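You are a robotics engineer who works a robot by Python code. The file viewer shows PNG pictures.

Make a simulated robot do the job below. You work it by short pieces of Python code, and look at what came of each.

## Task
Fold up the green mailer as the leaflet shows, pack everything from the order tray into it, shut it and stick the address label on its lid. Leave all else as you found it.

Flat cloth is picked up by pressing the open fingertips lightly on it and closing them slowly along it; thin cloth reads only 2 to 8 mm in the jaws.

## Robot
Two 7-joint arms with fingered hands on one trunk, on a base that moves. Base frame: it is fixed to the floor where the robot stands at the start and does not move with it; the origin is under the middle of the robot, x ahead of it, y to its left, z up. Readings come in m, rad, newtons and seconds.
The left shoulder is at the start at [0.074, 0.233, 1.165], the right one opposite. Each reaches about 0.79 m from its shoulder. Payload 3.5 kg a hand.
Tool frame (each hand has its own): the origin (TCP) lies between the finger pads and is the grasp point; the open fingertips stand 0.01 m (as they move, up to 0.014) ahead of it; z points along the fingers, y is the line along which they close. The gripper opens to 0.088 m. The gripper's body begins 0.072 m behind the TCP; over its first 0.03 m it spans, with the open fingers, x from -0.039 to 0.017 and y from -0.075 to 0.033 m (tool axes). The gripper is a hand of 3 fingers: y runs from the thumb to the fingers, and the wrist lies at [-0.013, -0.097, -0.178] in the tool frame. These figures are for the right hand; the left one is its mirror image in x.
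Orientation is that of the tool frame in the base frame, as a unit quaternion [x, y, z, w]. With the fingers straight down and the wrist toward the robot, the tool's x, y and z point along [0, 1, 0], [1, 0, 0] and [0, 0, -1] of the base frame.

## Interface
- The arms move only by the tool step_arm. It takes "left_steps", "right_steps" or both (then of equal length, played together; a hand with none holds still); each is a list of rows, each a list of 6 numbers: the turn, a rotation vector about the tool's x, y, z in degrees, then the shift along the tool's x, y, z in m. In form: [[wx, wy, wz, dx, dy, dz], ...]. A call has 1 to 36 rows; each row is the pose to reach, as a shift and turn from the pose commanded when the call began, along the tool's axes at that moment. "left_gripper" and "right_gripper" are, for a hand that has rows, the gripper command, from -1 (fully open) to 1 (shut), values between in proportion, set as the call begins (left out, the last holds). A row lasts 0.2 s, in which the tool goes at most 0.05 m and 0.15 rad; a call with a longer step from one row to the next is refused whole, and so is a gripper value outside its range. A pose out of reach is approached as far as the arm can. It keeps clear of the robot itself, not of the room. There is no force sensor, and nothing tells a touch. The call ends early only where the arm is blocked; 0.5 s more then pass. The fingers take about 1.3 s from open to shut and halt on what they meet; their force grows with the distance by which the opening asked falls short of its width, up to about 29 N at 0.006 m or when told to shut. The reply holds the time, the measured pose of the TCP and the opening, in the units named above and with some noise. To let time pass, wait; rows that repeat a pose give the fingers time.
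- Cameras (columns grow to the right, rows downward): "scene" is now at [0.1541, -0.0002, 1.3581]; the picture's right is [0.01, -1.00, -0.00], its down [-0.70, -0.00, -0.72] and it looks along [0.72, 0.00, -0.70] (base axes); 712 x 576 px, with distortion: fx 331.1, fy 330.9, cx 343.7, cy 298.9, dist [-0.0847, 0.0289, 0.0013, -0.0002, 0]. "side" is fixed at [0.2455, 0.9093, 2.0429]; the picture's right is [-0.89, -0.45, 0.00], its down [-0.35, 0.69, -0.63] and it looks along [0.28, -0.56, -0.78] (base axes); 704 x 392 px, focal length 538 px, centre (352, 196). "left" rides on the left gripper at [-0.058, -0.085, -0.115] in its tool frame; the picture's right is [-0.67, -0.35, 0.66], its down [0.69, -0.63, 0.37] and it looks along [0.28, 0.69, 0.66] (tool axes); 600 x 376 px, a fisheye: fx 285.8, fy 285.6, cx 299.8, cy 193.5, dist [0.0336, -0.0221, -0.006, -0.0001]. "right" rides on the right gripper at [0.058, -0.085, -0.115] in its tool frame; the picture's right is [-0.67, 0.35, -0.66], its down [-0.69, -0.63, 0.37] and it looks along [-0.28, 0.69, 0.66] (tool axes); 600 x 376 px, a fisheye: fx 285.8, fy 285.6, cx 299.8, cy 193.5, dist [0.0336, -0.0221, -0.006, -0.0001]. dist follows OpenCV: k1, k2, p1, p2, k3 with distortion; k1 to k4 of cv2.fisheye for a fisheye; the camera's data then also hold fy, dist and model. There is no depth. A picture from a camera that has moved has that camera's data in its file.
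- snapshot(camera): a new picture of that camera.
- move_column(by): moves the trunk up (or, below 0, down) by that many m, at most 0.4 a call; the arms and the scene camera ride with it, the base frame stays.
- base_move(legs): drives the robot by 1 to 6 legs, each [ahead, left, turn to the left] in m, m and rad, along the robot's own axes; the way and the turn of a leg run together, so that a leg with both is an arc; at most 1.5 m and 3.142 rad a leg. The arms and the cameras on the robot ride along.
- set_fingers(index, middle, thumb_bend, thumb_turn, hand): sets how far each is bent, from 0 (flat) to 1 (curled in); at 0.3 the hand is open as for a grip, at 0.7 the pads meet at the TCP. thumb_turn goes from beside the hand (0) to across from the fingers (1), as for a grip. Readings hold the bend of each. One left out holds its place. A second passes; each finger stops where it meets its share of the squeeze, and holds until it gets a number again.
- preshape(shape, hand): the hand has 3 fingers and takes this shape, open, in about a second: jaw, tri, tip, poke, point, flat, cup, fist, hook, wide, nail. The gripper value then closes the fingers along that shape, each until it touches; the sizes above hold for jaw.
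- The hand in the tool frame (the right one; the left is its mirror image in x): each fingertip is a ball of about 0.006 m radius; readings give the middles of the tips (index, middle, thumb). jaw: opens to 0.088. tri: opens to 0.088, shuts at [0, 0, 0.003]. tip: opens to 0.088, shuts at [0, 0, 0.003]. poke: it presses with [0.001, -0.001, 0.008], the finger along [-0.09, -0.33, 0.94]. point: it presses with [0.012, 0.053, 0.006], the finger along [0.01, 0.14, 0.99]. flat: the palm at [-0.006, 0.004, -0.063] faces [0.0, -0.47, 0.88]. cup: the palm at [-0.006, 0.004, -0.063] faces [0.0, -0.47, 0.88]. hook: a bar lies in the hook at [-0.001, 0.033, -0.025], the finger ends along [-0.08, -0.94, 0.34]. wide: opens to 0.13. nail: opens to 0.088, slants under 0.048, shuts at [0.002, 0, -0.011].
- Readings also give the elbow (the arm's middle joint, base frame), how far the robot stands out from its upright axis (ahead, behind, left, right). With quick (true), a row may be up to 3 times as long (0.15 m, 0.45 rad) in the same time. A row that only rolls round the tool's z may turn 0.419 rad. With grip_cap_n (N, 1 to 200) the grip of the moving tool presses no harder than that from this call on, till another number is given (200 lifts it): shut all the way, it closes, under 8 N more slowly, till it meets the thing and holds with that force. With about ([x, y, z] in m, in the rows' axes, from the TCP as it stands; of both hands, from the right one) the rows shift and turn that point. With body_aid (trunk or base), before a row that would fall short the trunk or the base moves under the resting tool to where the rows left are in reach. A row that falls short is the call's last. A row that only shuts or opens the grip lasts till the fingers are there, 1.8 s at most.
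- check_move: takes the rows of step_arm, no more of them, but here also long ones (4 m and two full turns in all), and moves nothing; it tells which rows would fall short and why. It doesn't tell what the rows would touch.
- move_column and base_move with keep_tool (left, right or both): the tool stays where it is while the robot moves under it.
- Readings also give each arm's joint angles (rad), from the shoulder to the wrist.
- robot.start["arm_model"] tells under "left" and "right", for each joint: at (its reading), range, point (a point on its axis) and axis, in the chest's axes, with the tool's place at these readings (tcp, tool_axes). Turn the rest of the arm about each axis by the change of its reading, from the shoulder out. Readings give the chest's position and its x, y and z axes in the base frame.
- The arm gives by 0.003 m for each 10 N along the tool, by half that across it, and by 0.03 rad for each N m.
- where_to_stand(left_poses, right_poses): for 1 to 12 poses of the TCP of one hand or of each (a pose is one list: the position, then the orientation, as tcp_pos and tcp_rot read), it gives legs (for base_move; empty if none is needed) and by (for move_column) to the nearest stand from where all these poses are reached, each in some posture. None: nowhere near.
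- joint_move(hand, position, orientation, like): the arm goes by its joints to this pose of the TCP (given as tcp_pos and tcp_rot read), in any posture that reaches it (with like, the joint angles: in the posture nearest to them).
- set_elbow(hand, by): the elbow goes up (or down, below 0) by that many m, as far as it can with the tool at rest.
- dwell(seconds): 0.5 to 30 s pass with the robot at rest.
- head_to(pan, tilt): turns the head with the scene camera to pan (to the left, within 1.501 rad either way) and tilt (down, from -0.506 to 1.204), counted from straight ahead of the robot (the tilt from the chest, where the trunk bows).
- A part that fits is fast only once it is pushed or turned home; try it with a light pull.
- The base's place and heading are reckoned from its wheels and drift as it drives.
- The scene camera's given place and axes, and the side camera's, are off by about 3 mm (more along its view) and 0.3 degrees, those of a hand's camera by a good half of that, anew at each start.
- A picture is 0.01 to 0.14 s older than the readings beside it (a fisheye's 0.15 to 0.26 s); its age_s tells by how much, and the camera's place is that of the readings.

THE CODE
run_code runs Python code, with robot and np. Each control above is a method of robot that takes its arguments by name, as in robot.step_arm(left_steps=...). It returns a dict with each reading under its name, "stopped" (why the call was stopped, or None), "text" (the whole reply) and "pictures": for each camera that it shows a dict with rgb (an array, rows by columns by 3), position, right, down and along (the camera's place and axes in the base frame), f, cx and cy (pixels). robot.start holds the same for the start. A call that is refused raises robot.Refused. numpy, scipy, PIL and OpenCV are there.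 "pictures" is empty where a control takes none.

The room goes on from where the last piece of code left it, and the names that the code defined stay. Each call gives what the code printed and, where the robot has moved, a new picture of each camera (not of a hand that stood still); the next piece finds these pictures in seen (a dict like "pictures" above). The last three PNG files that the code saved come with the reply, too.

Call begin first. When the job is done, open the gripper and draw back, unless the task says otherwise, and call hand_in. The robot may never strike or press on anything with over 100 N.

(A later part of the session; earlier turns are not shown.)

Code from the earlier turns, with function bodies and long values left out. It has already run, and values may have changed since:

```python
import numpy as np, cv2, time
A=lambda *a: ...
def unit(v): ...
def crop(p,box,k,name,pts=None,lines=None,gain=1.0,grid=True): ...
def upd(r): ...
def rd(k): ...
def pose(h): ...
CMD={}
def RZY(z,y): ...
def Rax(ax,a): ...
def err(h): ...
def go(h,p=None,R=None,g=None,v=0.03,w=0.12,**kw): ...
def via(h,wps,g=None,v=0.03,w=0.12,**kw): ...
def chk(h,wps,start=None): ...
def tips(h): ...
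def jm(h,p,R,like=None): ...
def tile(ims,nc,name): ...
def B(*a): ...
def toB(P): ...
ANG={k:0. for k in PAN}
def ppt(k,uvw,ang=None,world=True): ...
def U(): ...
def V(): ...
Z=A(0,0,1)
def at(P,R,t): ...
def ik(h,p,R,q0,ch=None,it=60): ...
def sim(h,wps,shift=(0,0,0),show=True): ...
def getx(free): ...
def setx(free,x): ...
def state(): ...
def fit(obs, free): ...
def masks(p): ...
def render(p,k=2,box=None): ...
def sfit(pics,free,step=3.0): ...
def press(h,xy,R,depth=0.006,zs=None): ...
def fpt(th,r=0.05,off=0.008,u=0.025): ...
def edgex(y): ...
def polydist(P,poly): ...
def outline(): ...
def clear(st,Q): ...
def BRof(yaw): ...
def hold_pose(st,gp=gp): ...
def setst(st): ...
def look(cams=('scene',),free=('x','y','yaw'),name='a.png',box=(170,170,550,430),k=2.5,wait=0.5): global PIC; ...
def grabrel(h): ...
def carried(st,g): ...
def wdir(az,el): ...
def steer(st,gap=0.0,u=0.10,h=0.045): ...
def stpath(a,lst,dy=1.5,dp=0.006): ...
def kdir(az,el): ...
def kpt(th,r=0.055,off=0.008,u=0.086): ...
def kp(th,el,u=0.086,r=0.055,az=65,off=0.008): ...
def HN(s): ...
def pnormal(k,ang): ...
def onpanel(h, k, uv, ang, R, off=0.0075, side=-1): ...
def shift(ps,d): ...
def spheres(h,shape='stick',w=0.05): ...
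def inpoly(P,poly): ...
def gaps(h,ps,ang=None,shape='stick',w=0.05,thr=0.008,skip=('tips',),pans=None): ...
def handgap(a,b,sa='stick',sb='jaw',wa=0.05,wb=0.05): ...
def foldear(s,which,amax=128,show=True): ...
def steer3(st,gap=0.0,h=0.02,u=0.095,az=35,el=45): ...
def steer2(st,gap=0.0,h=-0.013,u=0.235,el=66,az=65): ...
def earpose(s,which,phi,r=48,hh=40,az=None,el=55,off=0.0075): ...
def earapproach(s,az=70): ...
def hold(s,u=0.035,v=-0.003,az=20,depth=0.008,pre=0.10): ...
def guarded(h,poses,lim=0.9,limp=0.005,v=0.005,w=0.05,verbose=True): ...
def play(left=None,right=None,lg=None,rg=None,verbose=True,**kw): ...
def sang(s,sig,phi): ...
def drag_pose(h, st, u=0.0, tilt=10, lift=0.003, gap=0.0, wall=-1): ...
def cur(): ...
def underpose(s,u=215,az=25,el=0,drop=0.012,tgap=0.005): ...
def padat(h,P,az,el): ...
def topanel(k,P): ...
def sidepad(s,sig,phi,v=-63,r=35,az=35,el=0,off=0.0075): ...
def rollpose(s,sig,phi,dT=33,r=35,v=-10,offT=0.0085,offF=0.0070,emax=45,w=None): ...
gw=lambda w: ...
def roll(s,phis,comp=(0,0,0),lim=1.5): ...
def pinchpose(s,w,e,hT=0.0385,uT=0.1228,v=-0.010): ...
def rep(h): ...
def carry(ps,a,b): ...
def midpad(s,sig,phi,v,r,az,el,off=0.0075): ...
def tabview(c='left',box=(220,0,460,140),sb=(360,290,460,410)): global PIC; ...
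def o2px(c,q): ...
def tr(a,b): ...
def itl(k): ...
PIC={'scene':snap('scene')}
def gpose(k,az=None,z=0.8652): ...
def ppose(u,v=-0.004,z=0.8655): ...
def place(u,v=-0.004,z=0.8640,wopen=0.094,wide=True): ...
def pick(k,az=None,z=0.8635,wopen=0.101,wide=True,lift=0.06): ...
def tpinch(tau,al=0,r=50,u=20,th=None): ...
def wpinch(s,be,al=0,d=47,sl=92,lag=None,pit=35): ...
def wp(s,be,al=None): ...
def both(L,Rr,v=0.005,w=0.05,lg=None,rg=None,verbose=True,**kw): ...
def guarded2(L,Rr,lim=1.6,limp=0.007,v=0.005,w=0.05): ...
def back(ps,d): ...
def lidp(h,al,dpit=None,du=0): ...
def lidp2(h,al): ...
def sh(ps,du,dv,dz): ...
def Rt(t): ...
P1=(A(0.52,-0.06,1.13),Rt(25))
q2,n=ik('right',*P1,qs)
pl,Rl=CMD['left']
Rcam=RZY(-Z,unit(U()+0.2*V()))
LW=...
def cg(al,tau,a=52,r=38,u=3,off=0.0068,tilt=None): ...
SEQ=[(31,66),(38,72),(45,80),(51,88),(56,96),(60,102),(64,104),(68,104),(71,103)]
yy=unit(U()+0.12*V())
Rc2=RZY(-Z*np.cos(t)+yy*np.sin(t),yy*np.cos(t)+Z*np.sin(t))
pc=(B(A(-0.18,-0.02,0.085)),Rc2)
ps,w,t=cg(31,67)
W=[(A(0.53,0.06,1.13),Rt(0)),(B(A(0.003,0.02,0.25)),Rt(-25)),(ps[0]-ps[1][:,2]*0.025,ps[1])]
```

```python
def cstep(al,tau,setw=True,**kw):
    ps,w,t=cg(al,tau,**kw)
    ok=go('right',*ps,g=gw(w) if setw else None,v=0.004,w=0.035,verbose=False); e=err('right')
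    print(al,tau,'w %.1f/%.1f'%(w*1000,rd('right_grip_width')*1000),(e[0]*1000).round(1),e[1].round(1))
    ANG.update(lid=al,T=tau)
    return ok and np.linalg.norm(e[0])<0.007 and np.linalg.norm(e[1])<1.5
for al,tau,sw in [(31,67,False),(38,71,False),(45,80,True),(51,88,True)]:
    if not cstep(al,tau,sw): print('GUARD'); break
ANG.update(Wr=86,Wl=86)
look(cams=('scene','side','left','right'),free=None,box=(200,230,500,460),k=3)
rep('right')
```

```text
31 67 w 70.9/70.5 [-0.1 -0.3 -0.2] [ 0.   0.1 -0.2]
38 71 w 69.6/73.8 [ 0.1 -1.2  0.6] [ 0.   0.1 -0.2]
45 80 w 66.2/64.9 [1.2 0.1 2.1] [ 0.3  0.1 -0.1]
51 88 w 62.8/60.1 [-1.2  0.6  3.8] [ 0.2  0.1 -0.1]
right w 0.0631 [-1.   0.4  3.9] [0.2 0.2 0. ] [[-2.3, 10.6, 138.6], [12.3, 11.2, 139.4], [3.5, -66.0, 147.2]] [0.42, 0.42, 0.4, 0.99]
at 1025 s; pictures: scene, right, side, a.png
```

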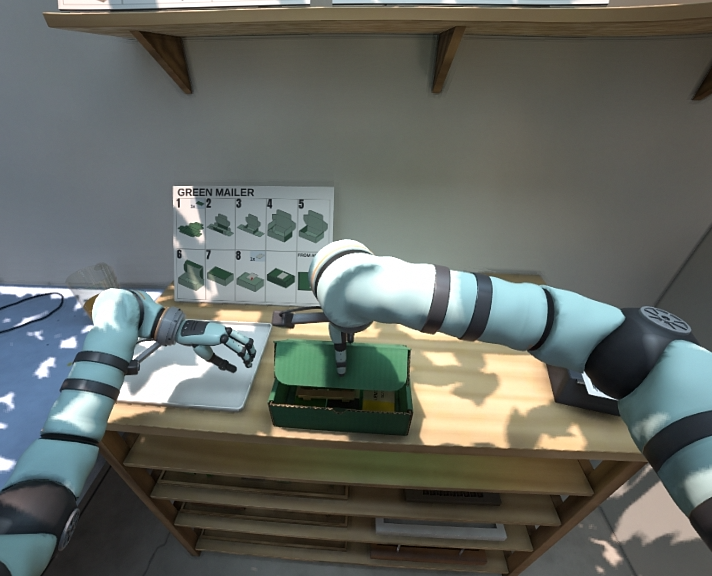

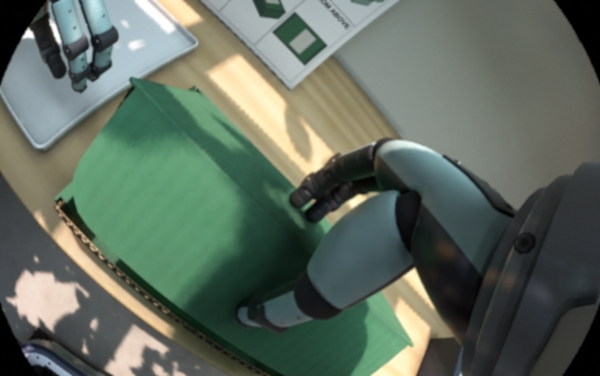

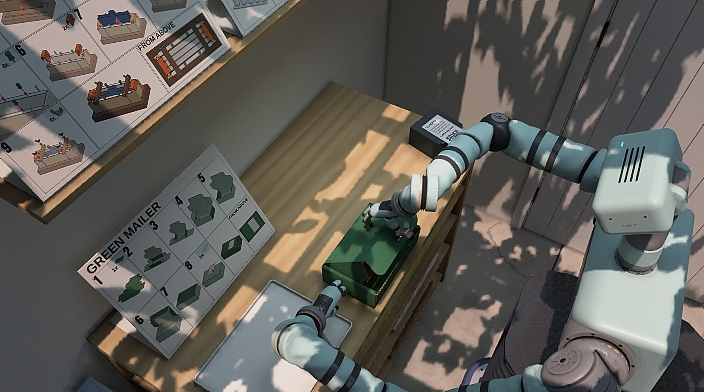

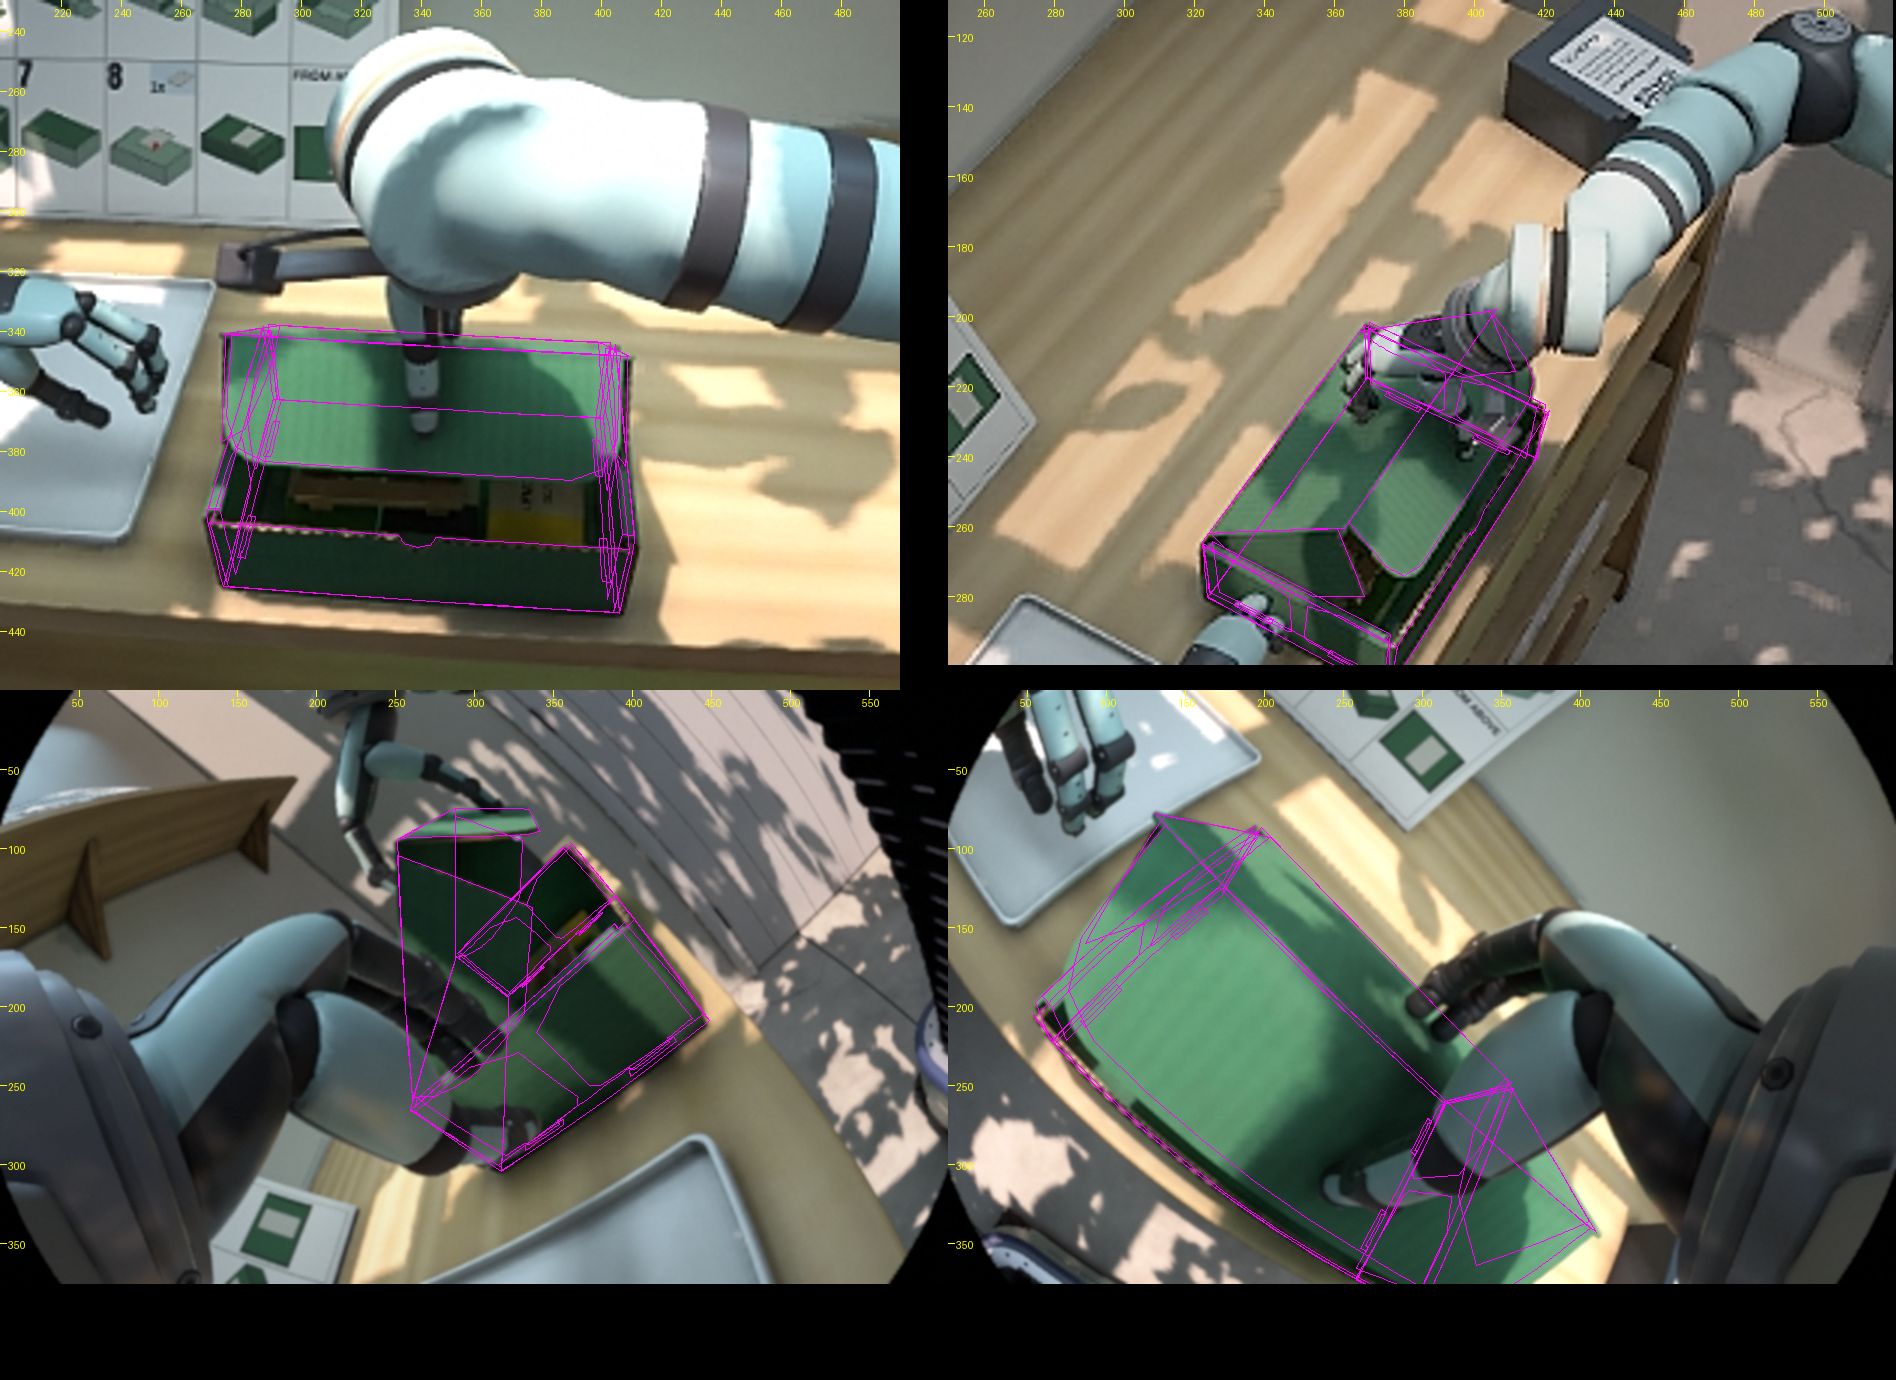

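```python
for al,tau,sw in [(56,96,True),(60,103,True),(64,103,False)]:
    if not cstep(al,tau,sw): print('GUARD'); break
look(cams=('scene','side','left','right'),free=None,box=(200,230,500,460),k=3)
rep('right')
tile([crop(PIC['left'],(260,50,460,230),4.5,None,gain=1.4),crop(PIC['right'],(20,150,320,376),3,None,gain=1.3)],2,'b.png')
```

```text
56 96 w 59.1/56.5 [-0.7 -0.2  1.2] [ 0.1  0.1 -0.1]
60 103 w 55.6/55.5 [-1.6  1.2  1.3] [ 0.3  0.1 -0.3]
64 103 w 55.6/55.6 [-2.  -0.6  1.5] [-0.2  0.5 -0.2]
right w 0.0583 [-2.4 -0.6  1.4] [-0.2  0.5 -0.2] [[-1.2, -3.7, 120.0], [13.2, -2.7, 120.5], [3.9, -71.6, 103.9]] [0.45, 0.44, 0.43, 0.99]
at 1030 s; pictures: scene, right, side, a.png, b.png
```

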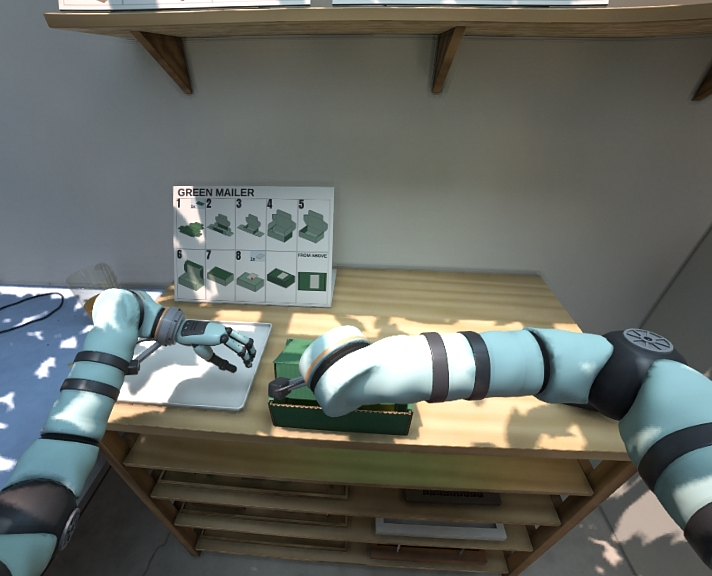

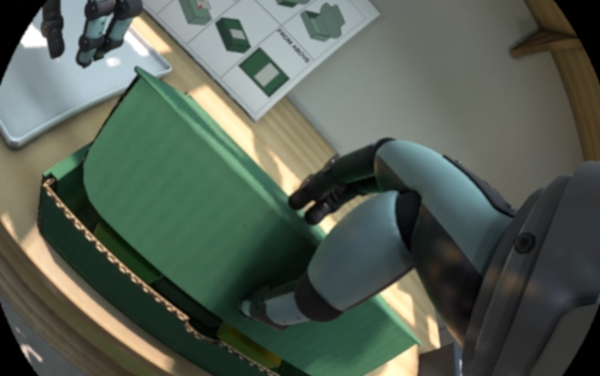

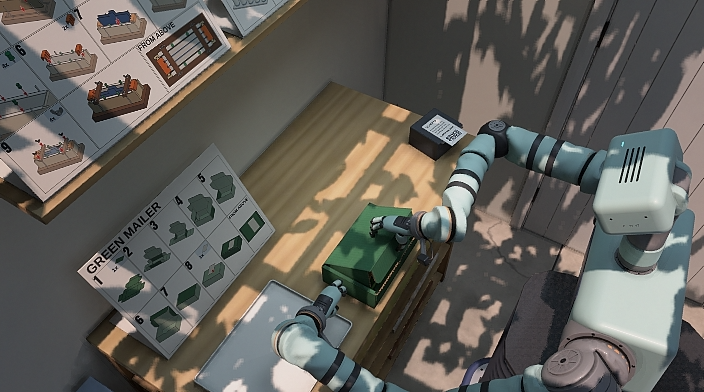

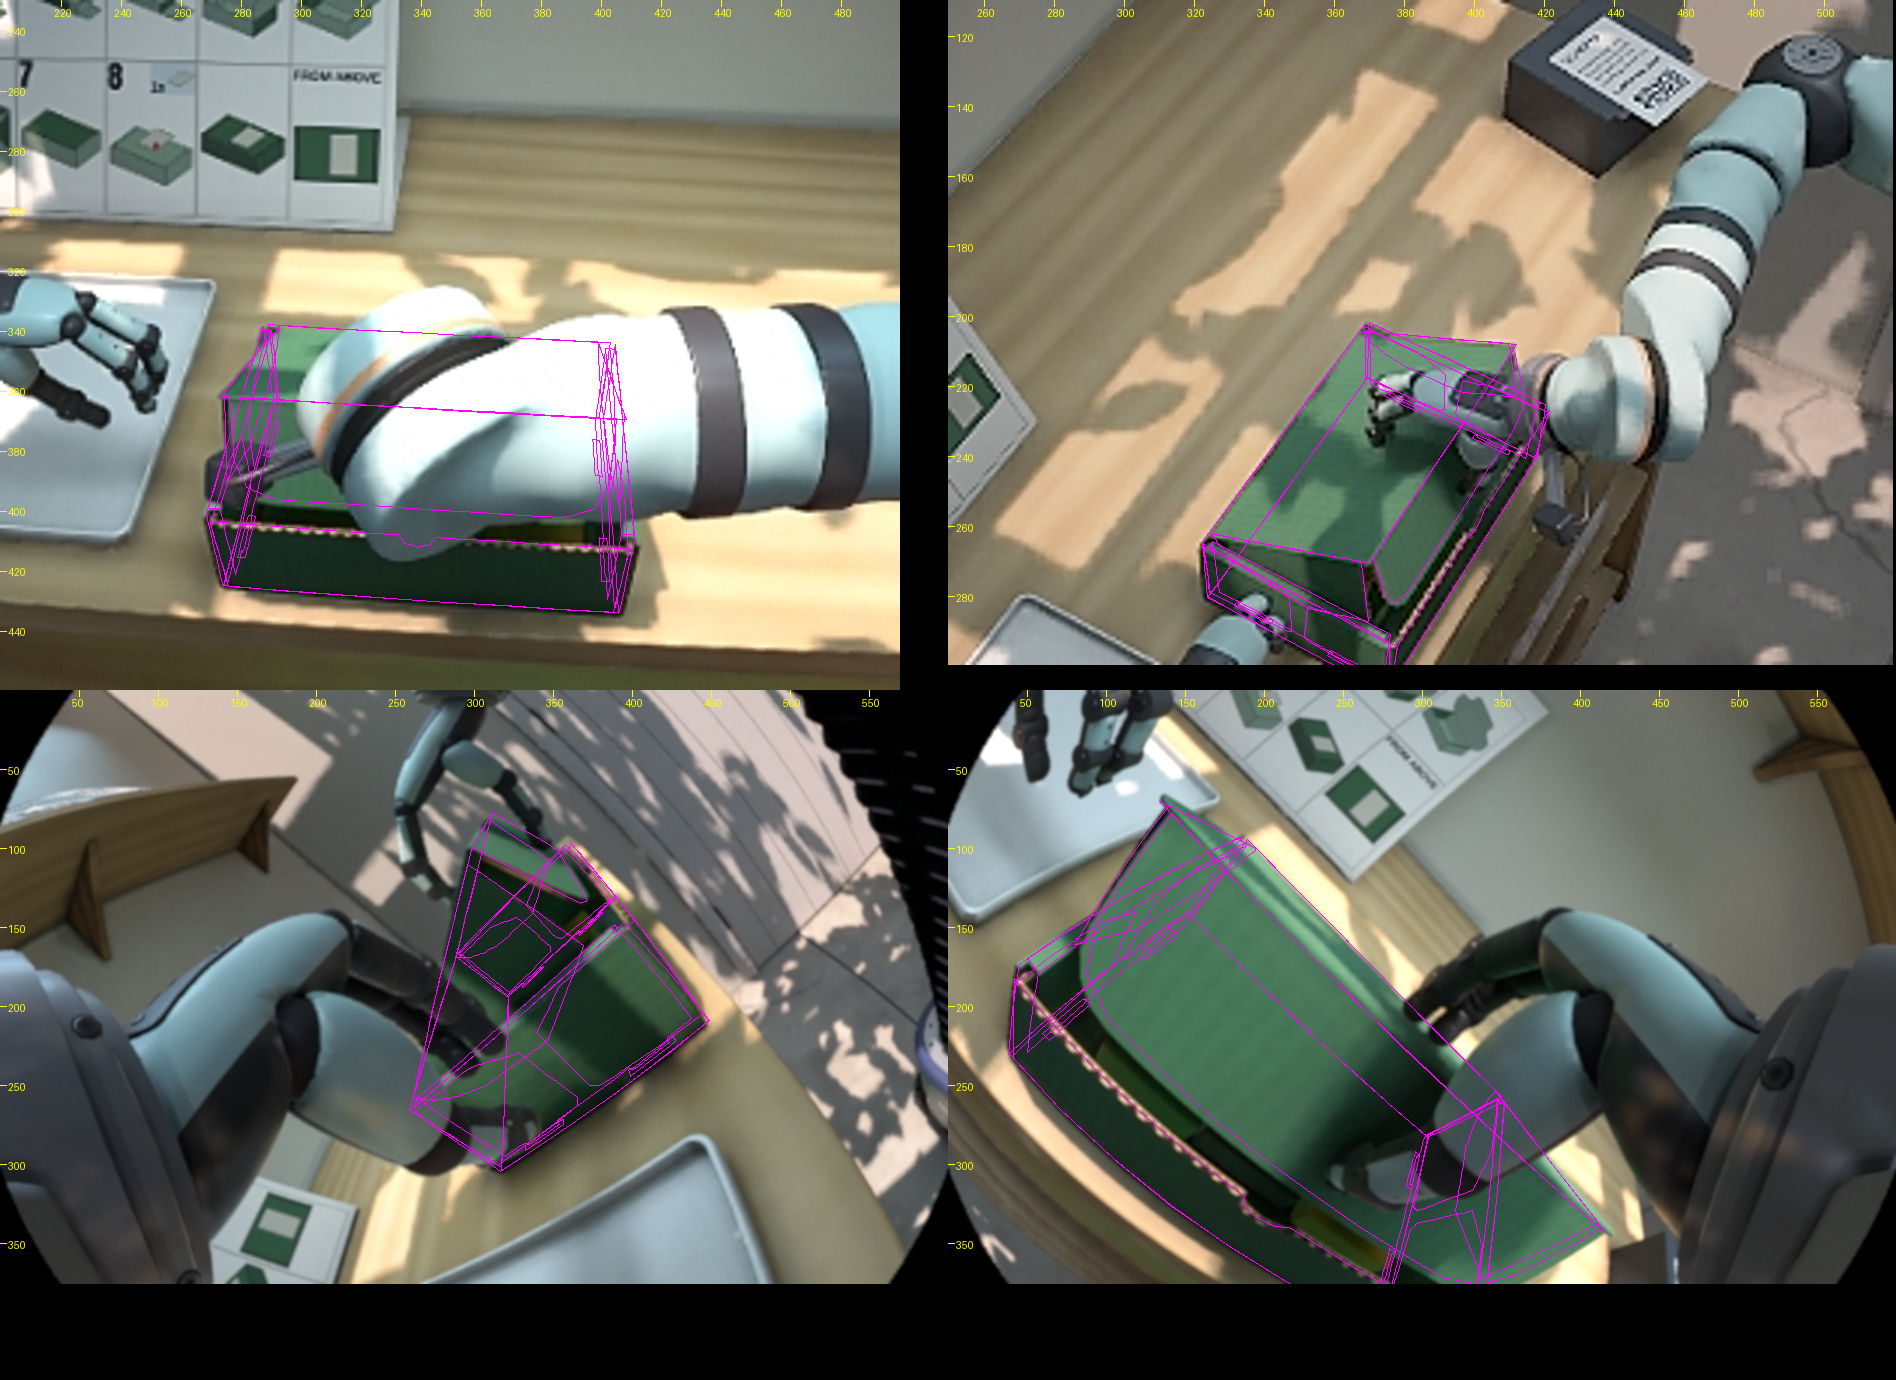

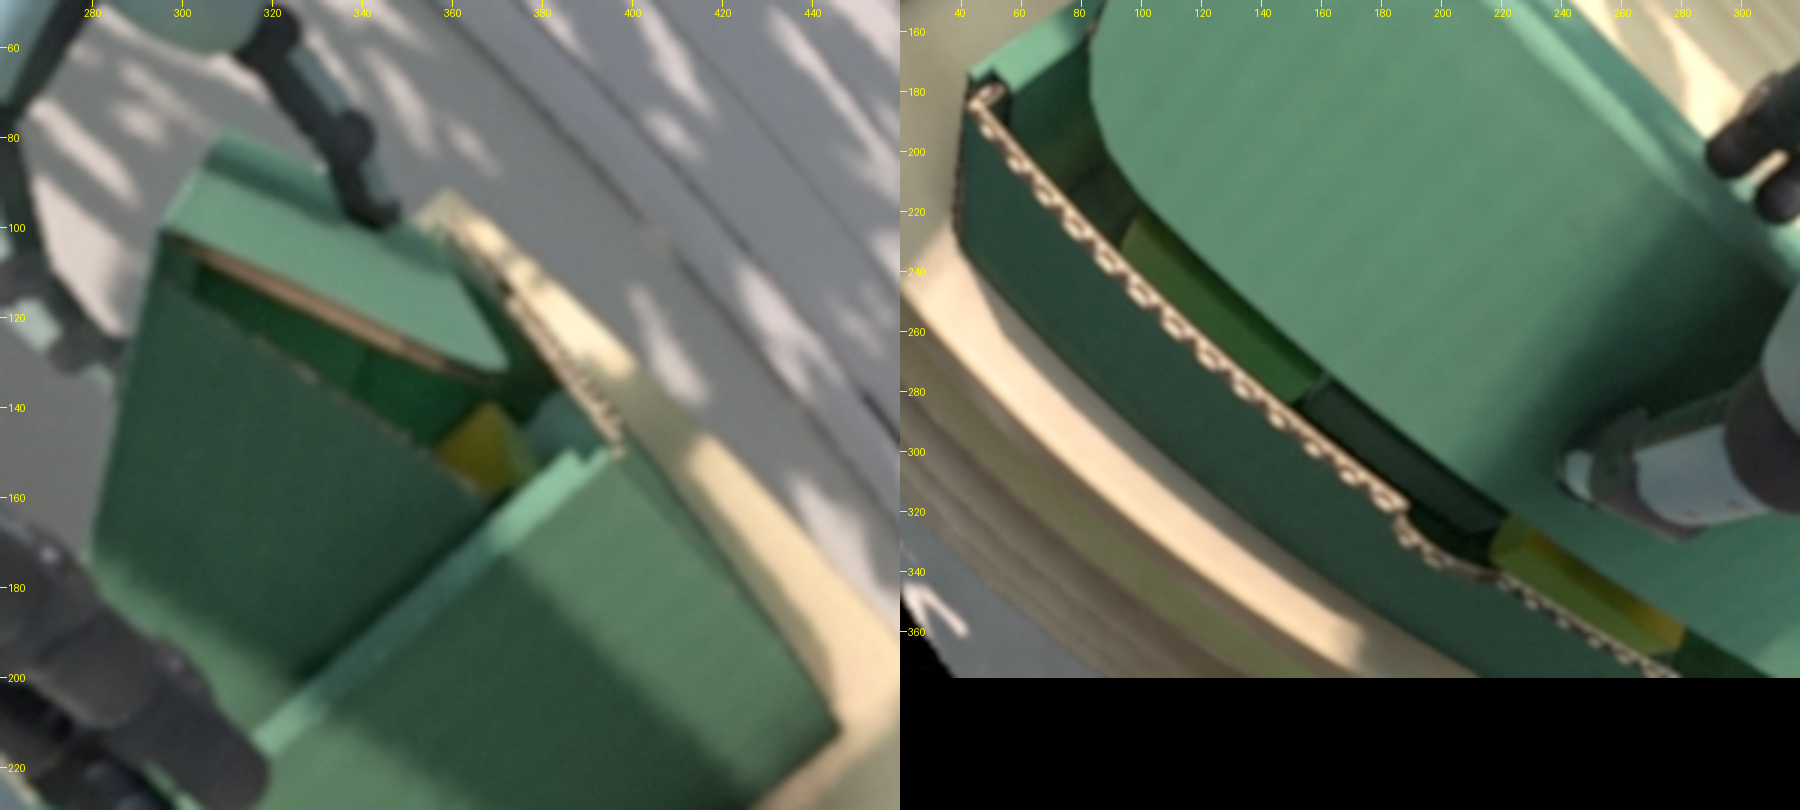

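```python
ok=True
for al,tau,sw in [(68,103,False),(72.5,103,False)]:
    if not cstep(al,tau,sw): print('GUARD'); ok=False; break
rep('right')
if ok:
    upd(robot.set_fingers(thumb_bend=0.32,hand='right'))
    upd(robot.set_fingers(thumb_bend=0.15,hand='right'))
ANG.update(T=94)
look(cams=('scene','side','left','right'),free=None,box=(200,230,500,460),k=3)
rep('right')
tile([crop(PIC['left'],(260,50,460,230),4.5,None,gain=1.4),crop(PIC['right'],(20,150,320,376),3,None,gain=1.3)],2,'b.png')
```

```text
68 103 w 55.6/54.8 [-0.3  0.8  0.9] [ 0.1 -0.1  0.1]
72.5 103 w 55.6/56.6 [-1.   1.4  1.9] [0.2 0.4 0.1]
right w 0.0566 [-1.   1.4  1.9] [0.2 0.4 0.1] [[-3.5, -9.0, 108.4], [11.2, -8.8, 109.1], [1.8, -72.1, 83.6]] [0.45, 0.45, 0.44, 0.99]
right w 0.0789 [-0.6  1.7 -0.3] [0.2 0.4 0.1] [[-2.4, -8.1, 106.4], [10.9, -8.4, 106.9], [5.5, -97.0, 76.7]] [0.45, 0.44, 0.13, 0.99]
at 1035 s; pictures: scene, right, side, a.png, b.png
```

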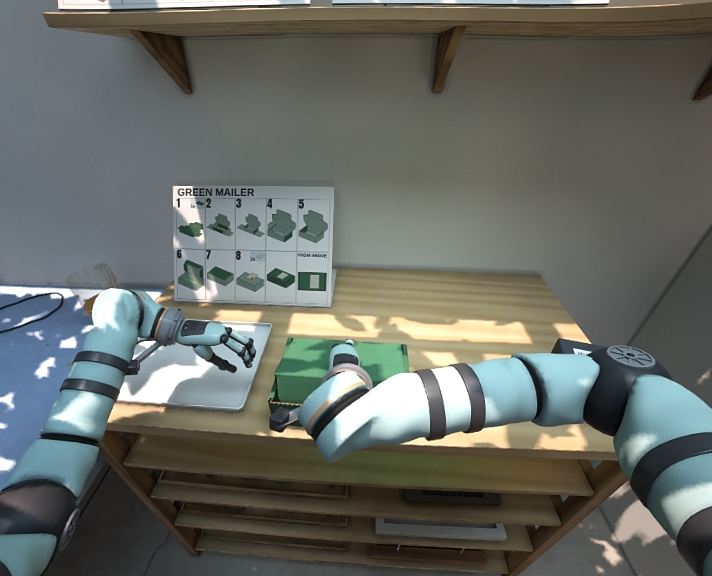

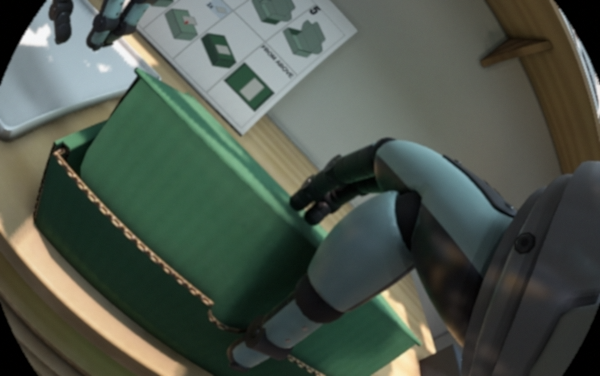

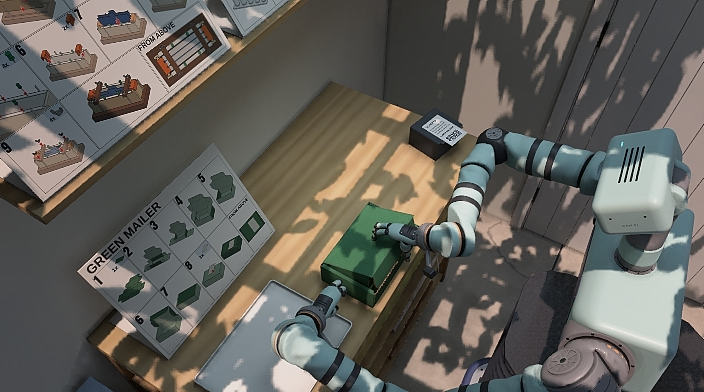

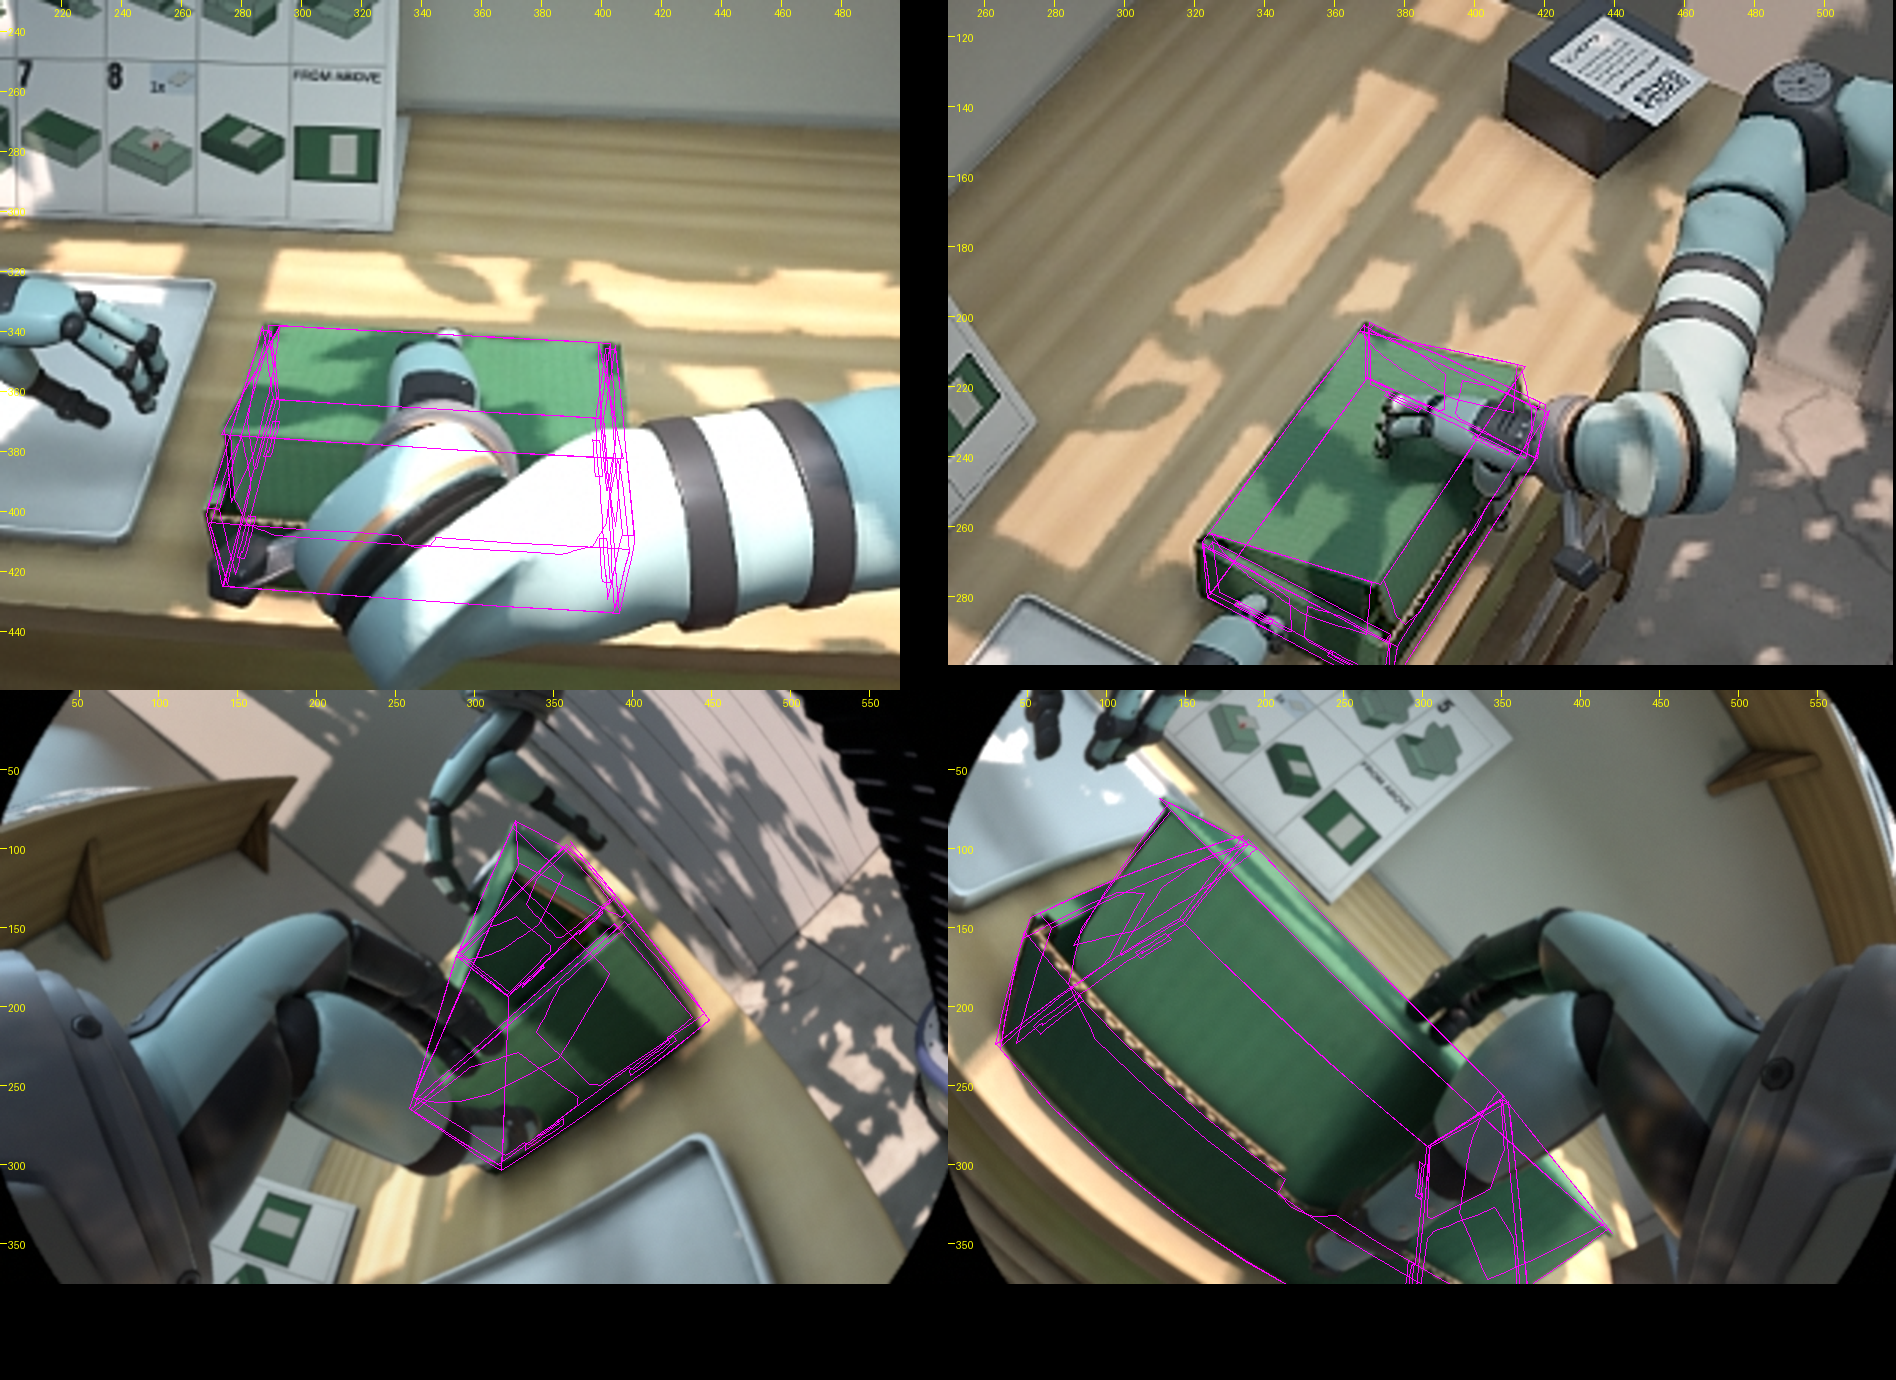

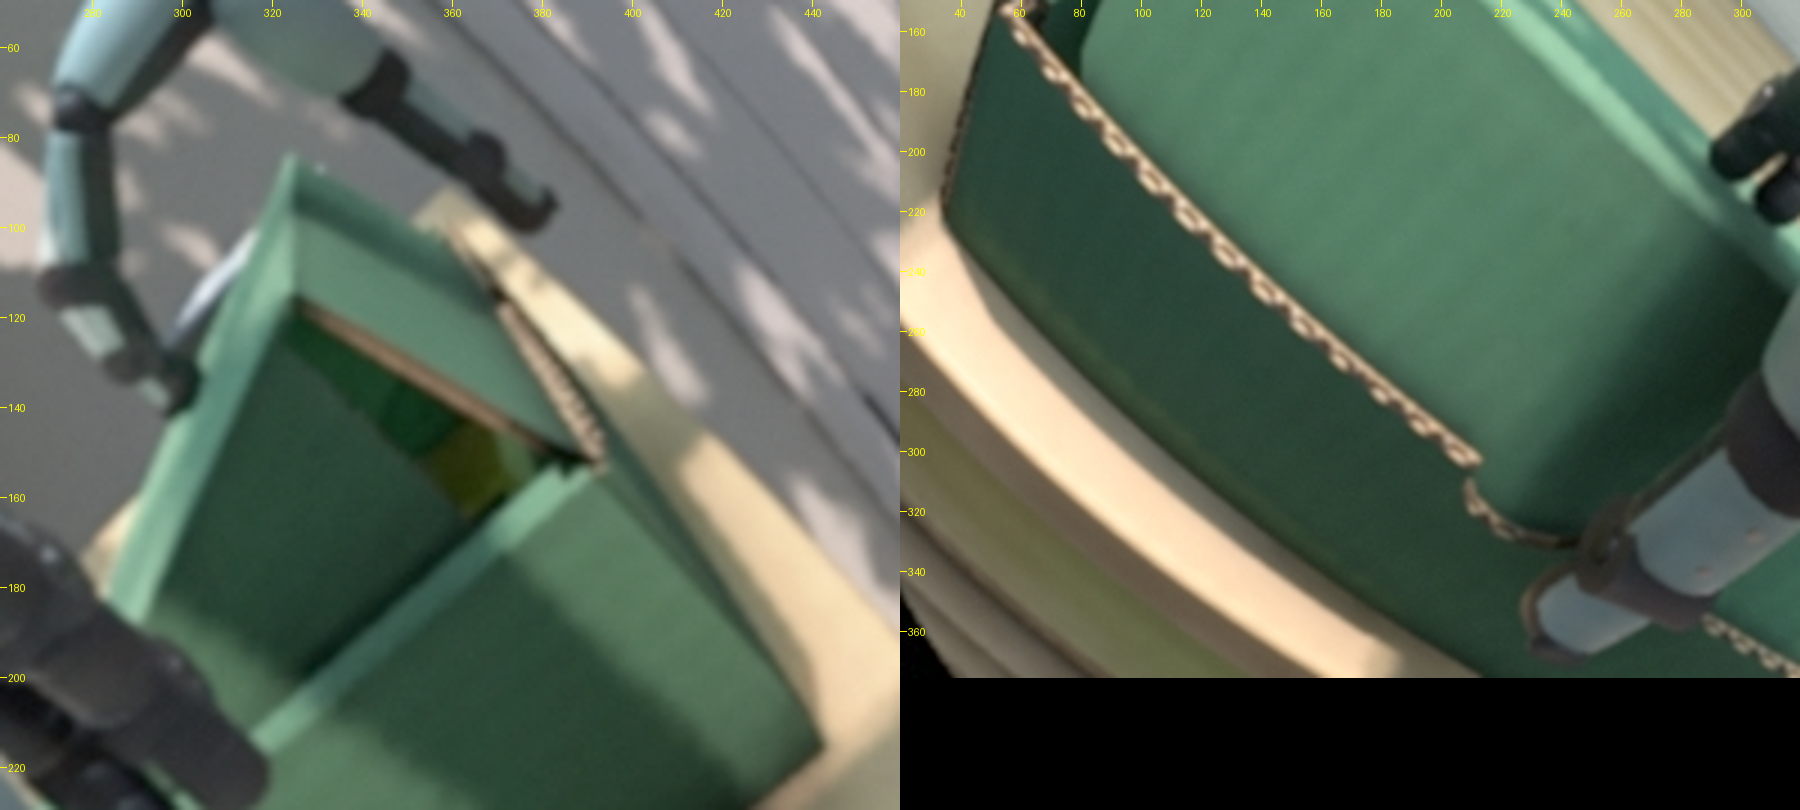

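```python
setst((0.5432,0.2137,-4.9))
p,R=pose('right'); FT=((tips('right')-p)@R)[:2].mean(0)
Pf0=CMD['right'][0]+CMD['right'][1]@FT; HG=ppt('lid',(0,144)); UX=U().copy()
def lp(al,t): return at(HG+Rax(UX,al-72.5)@(Pf0-HG),Rt(t),FT)
PS=[lp(76,20),lp(80,17),lp(84,14),lp(87,12),lp(89,12)]
print([(toB(q[0]+q[1]@FT)*1000).round(1) for q in PS])
ok=guarded('right',PS,lim=1.2,limp=0.006,v=0.004,w=0.03)
ANG.update(lid=89,T=87)
look(cams=('scene','side','left','right'),free=None,box=(200,230,500,460),k=3)
rep('right')
tile([crop(PIC['left'],(260,50,460,230),4.5,None,gain=1.4),crop(PIC['right'],(20,100,320,326),3,None,gain=1.3)],2,'b.png')
```

```text
[array([  6.1, -10.8, 101.8]), array([  6.1, -12.9,  95.6]), array([  6.1, -14.5,  89.2]), array([  6.1, -15.4,  84.4]), array([  6.1, -15.9,  81.2])]
0 [1.  0.8 1.5] [-0.2 -0.1  0. ] | 1 [0.1 1.2 0.8] [-0.1 -0.3 -0.1] | 2 [0.1 1.7 0.9] [-0.1 -0.2 -0.2] | 3 [1.1 1.5 2.2] [-0.1 -0.1  0.1] | 4 [ 0.8 -0.7  1.5] [-0.1 -0.   0.1] | 
right w 0.0790 [ 0.7 -0.7  1.5] [-0.1 -0.   0.1] [[-0.9, -14.2, 81.9], [12.6, -13.1, 82.7], [8.1, -107.7, 68.6]] [0.45, 0.43, 0.12, 0.99]
at 1039 s; pictures: scene, right, side, a.png, b.png
```

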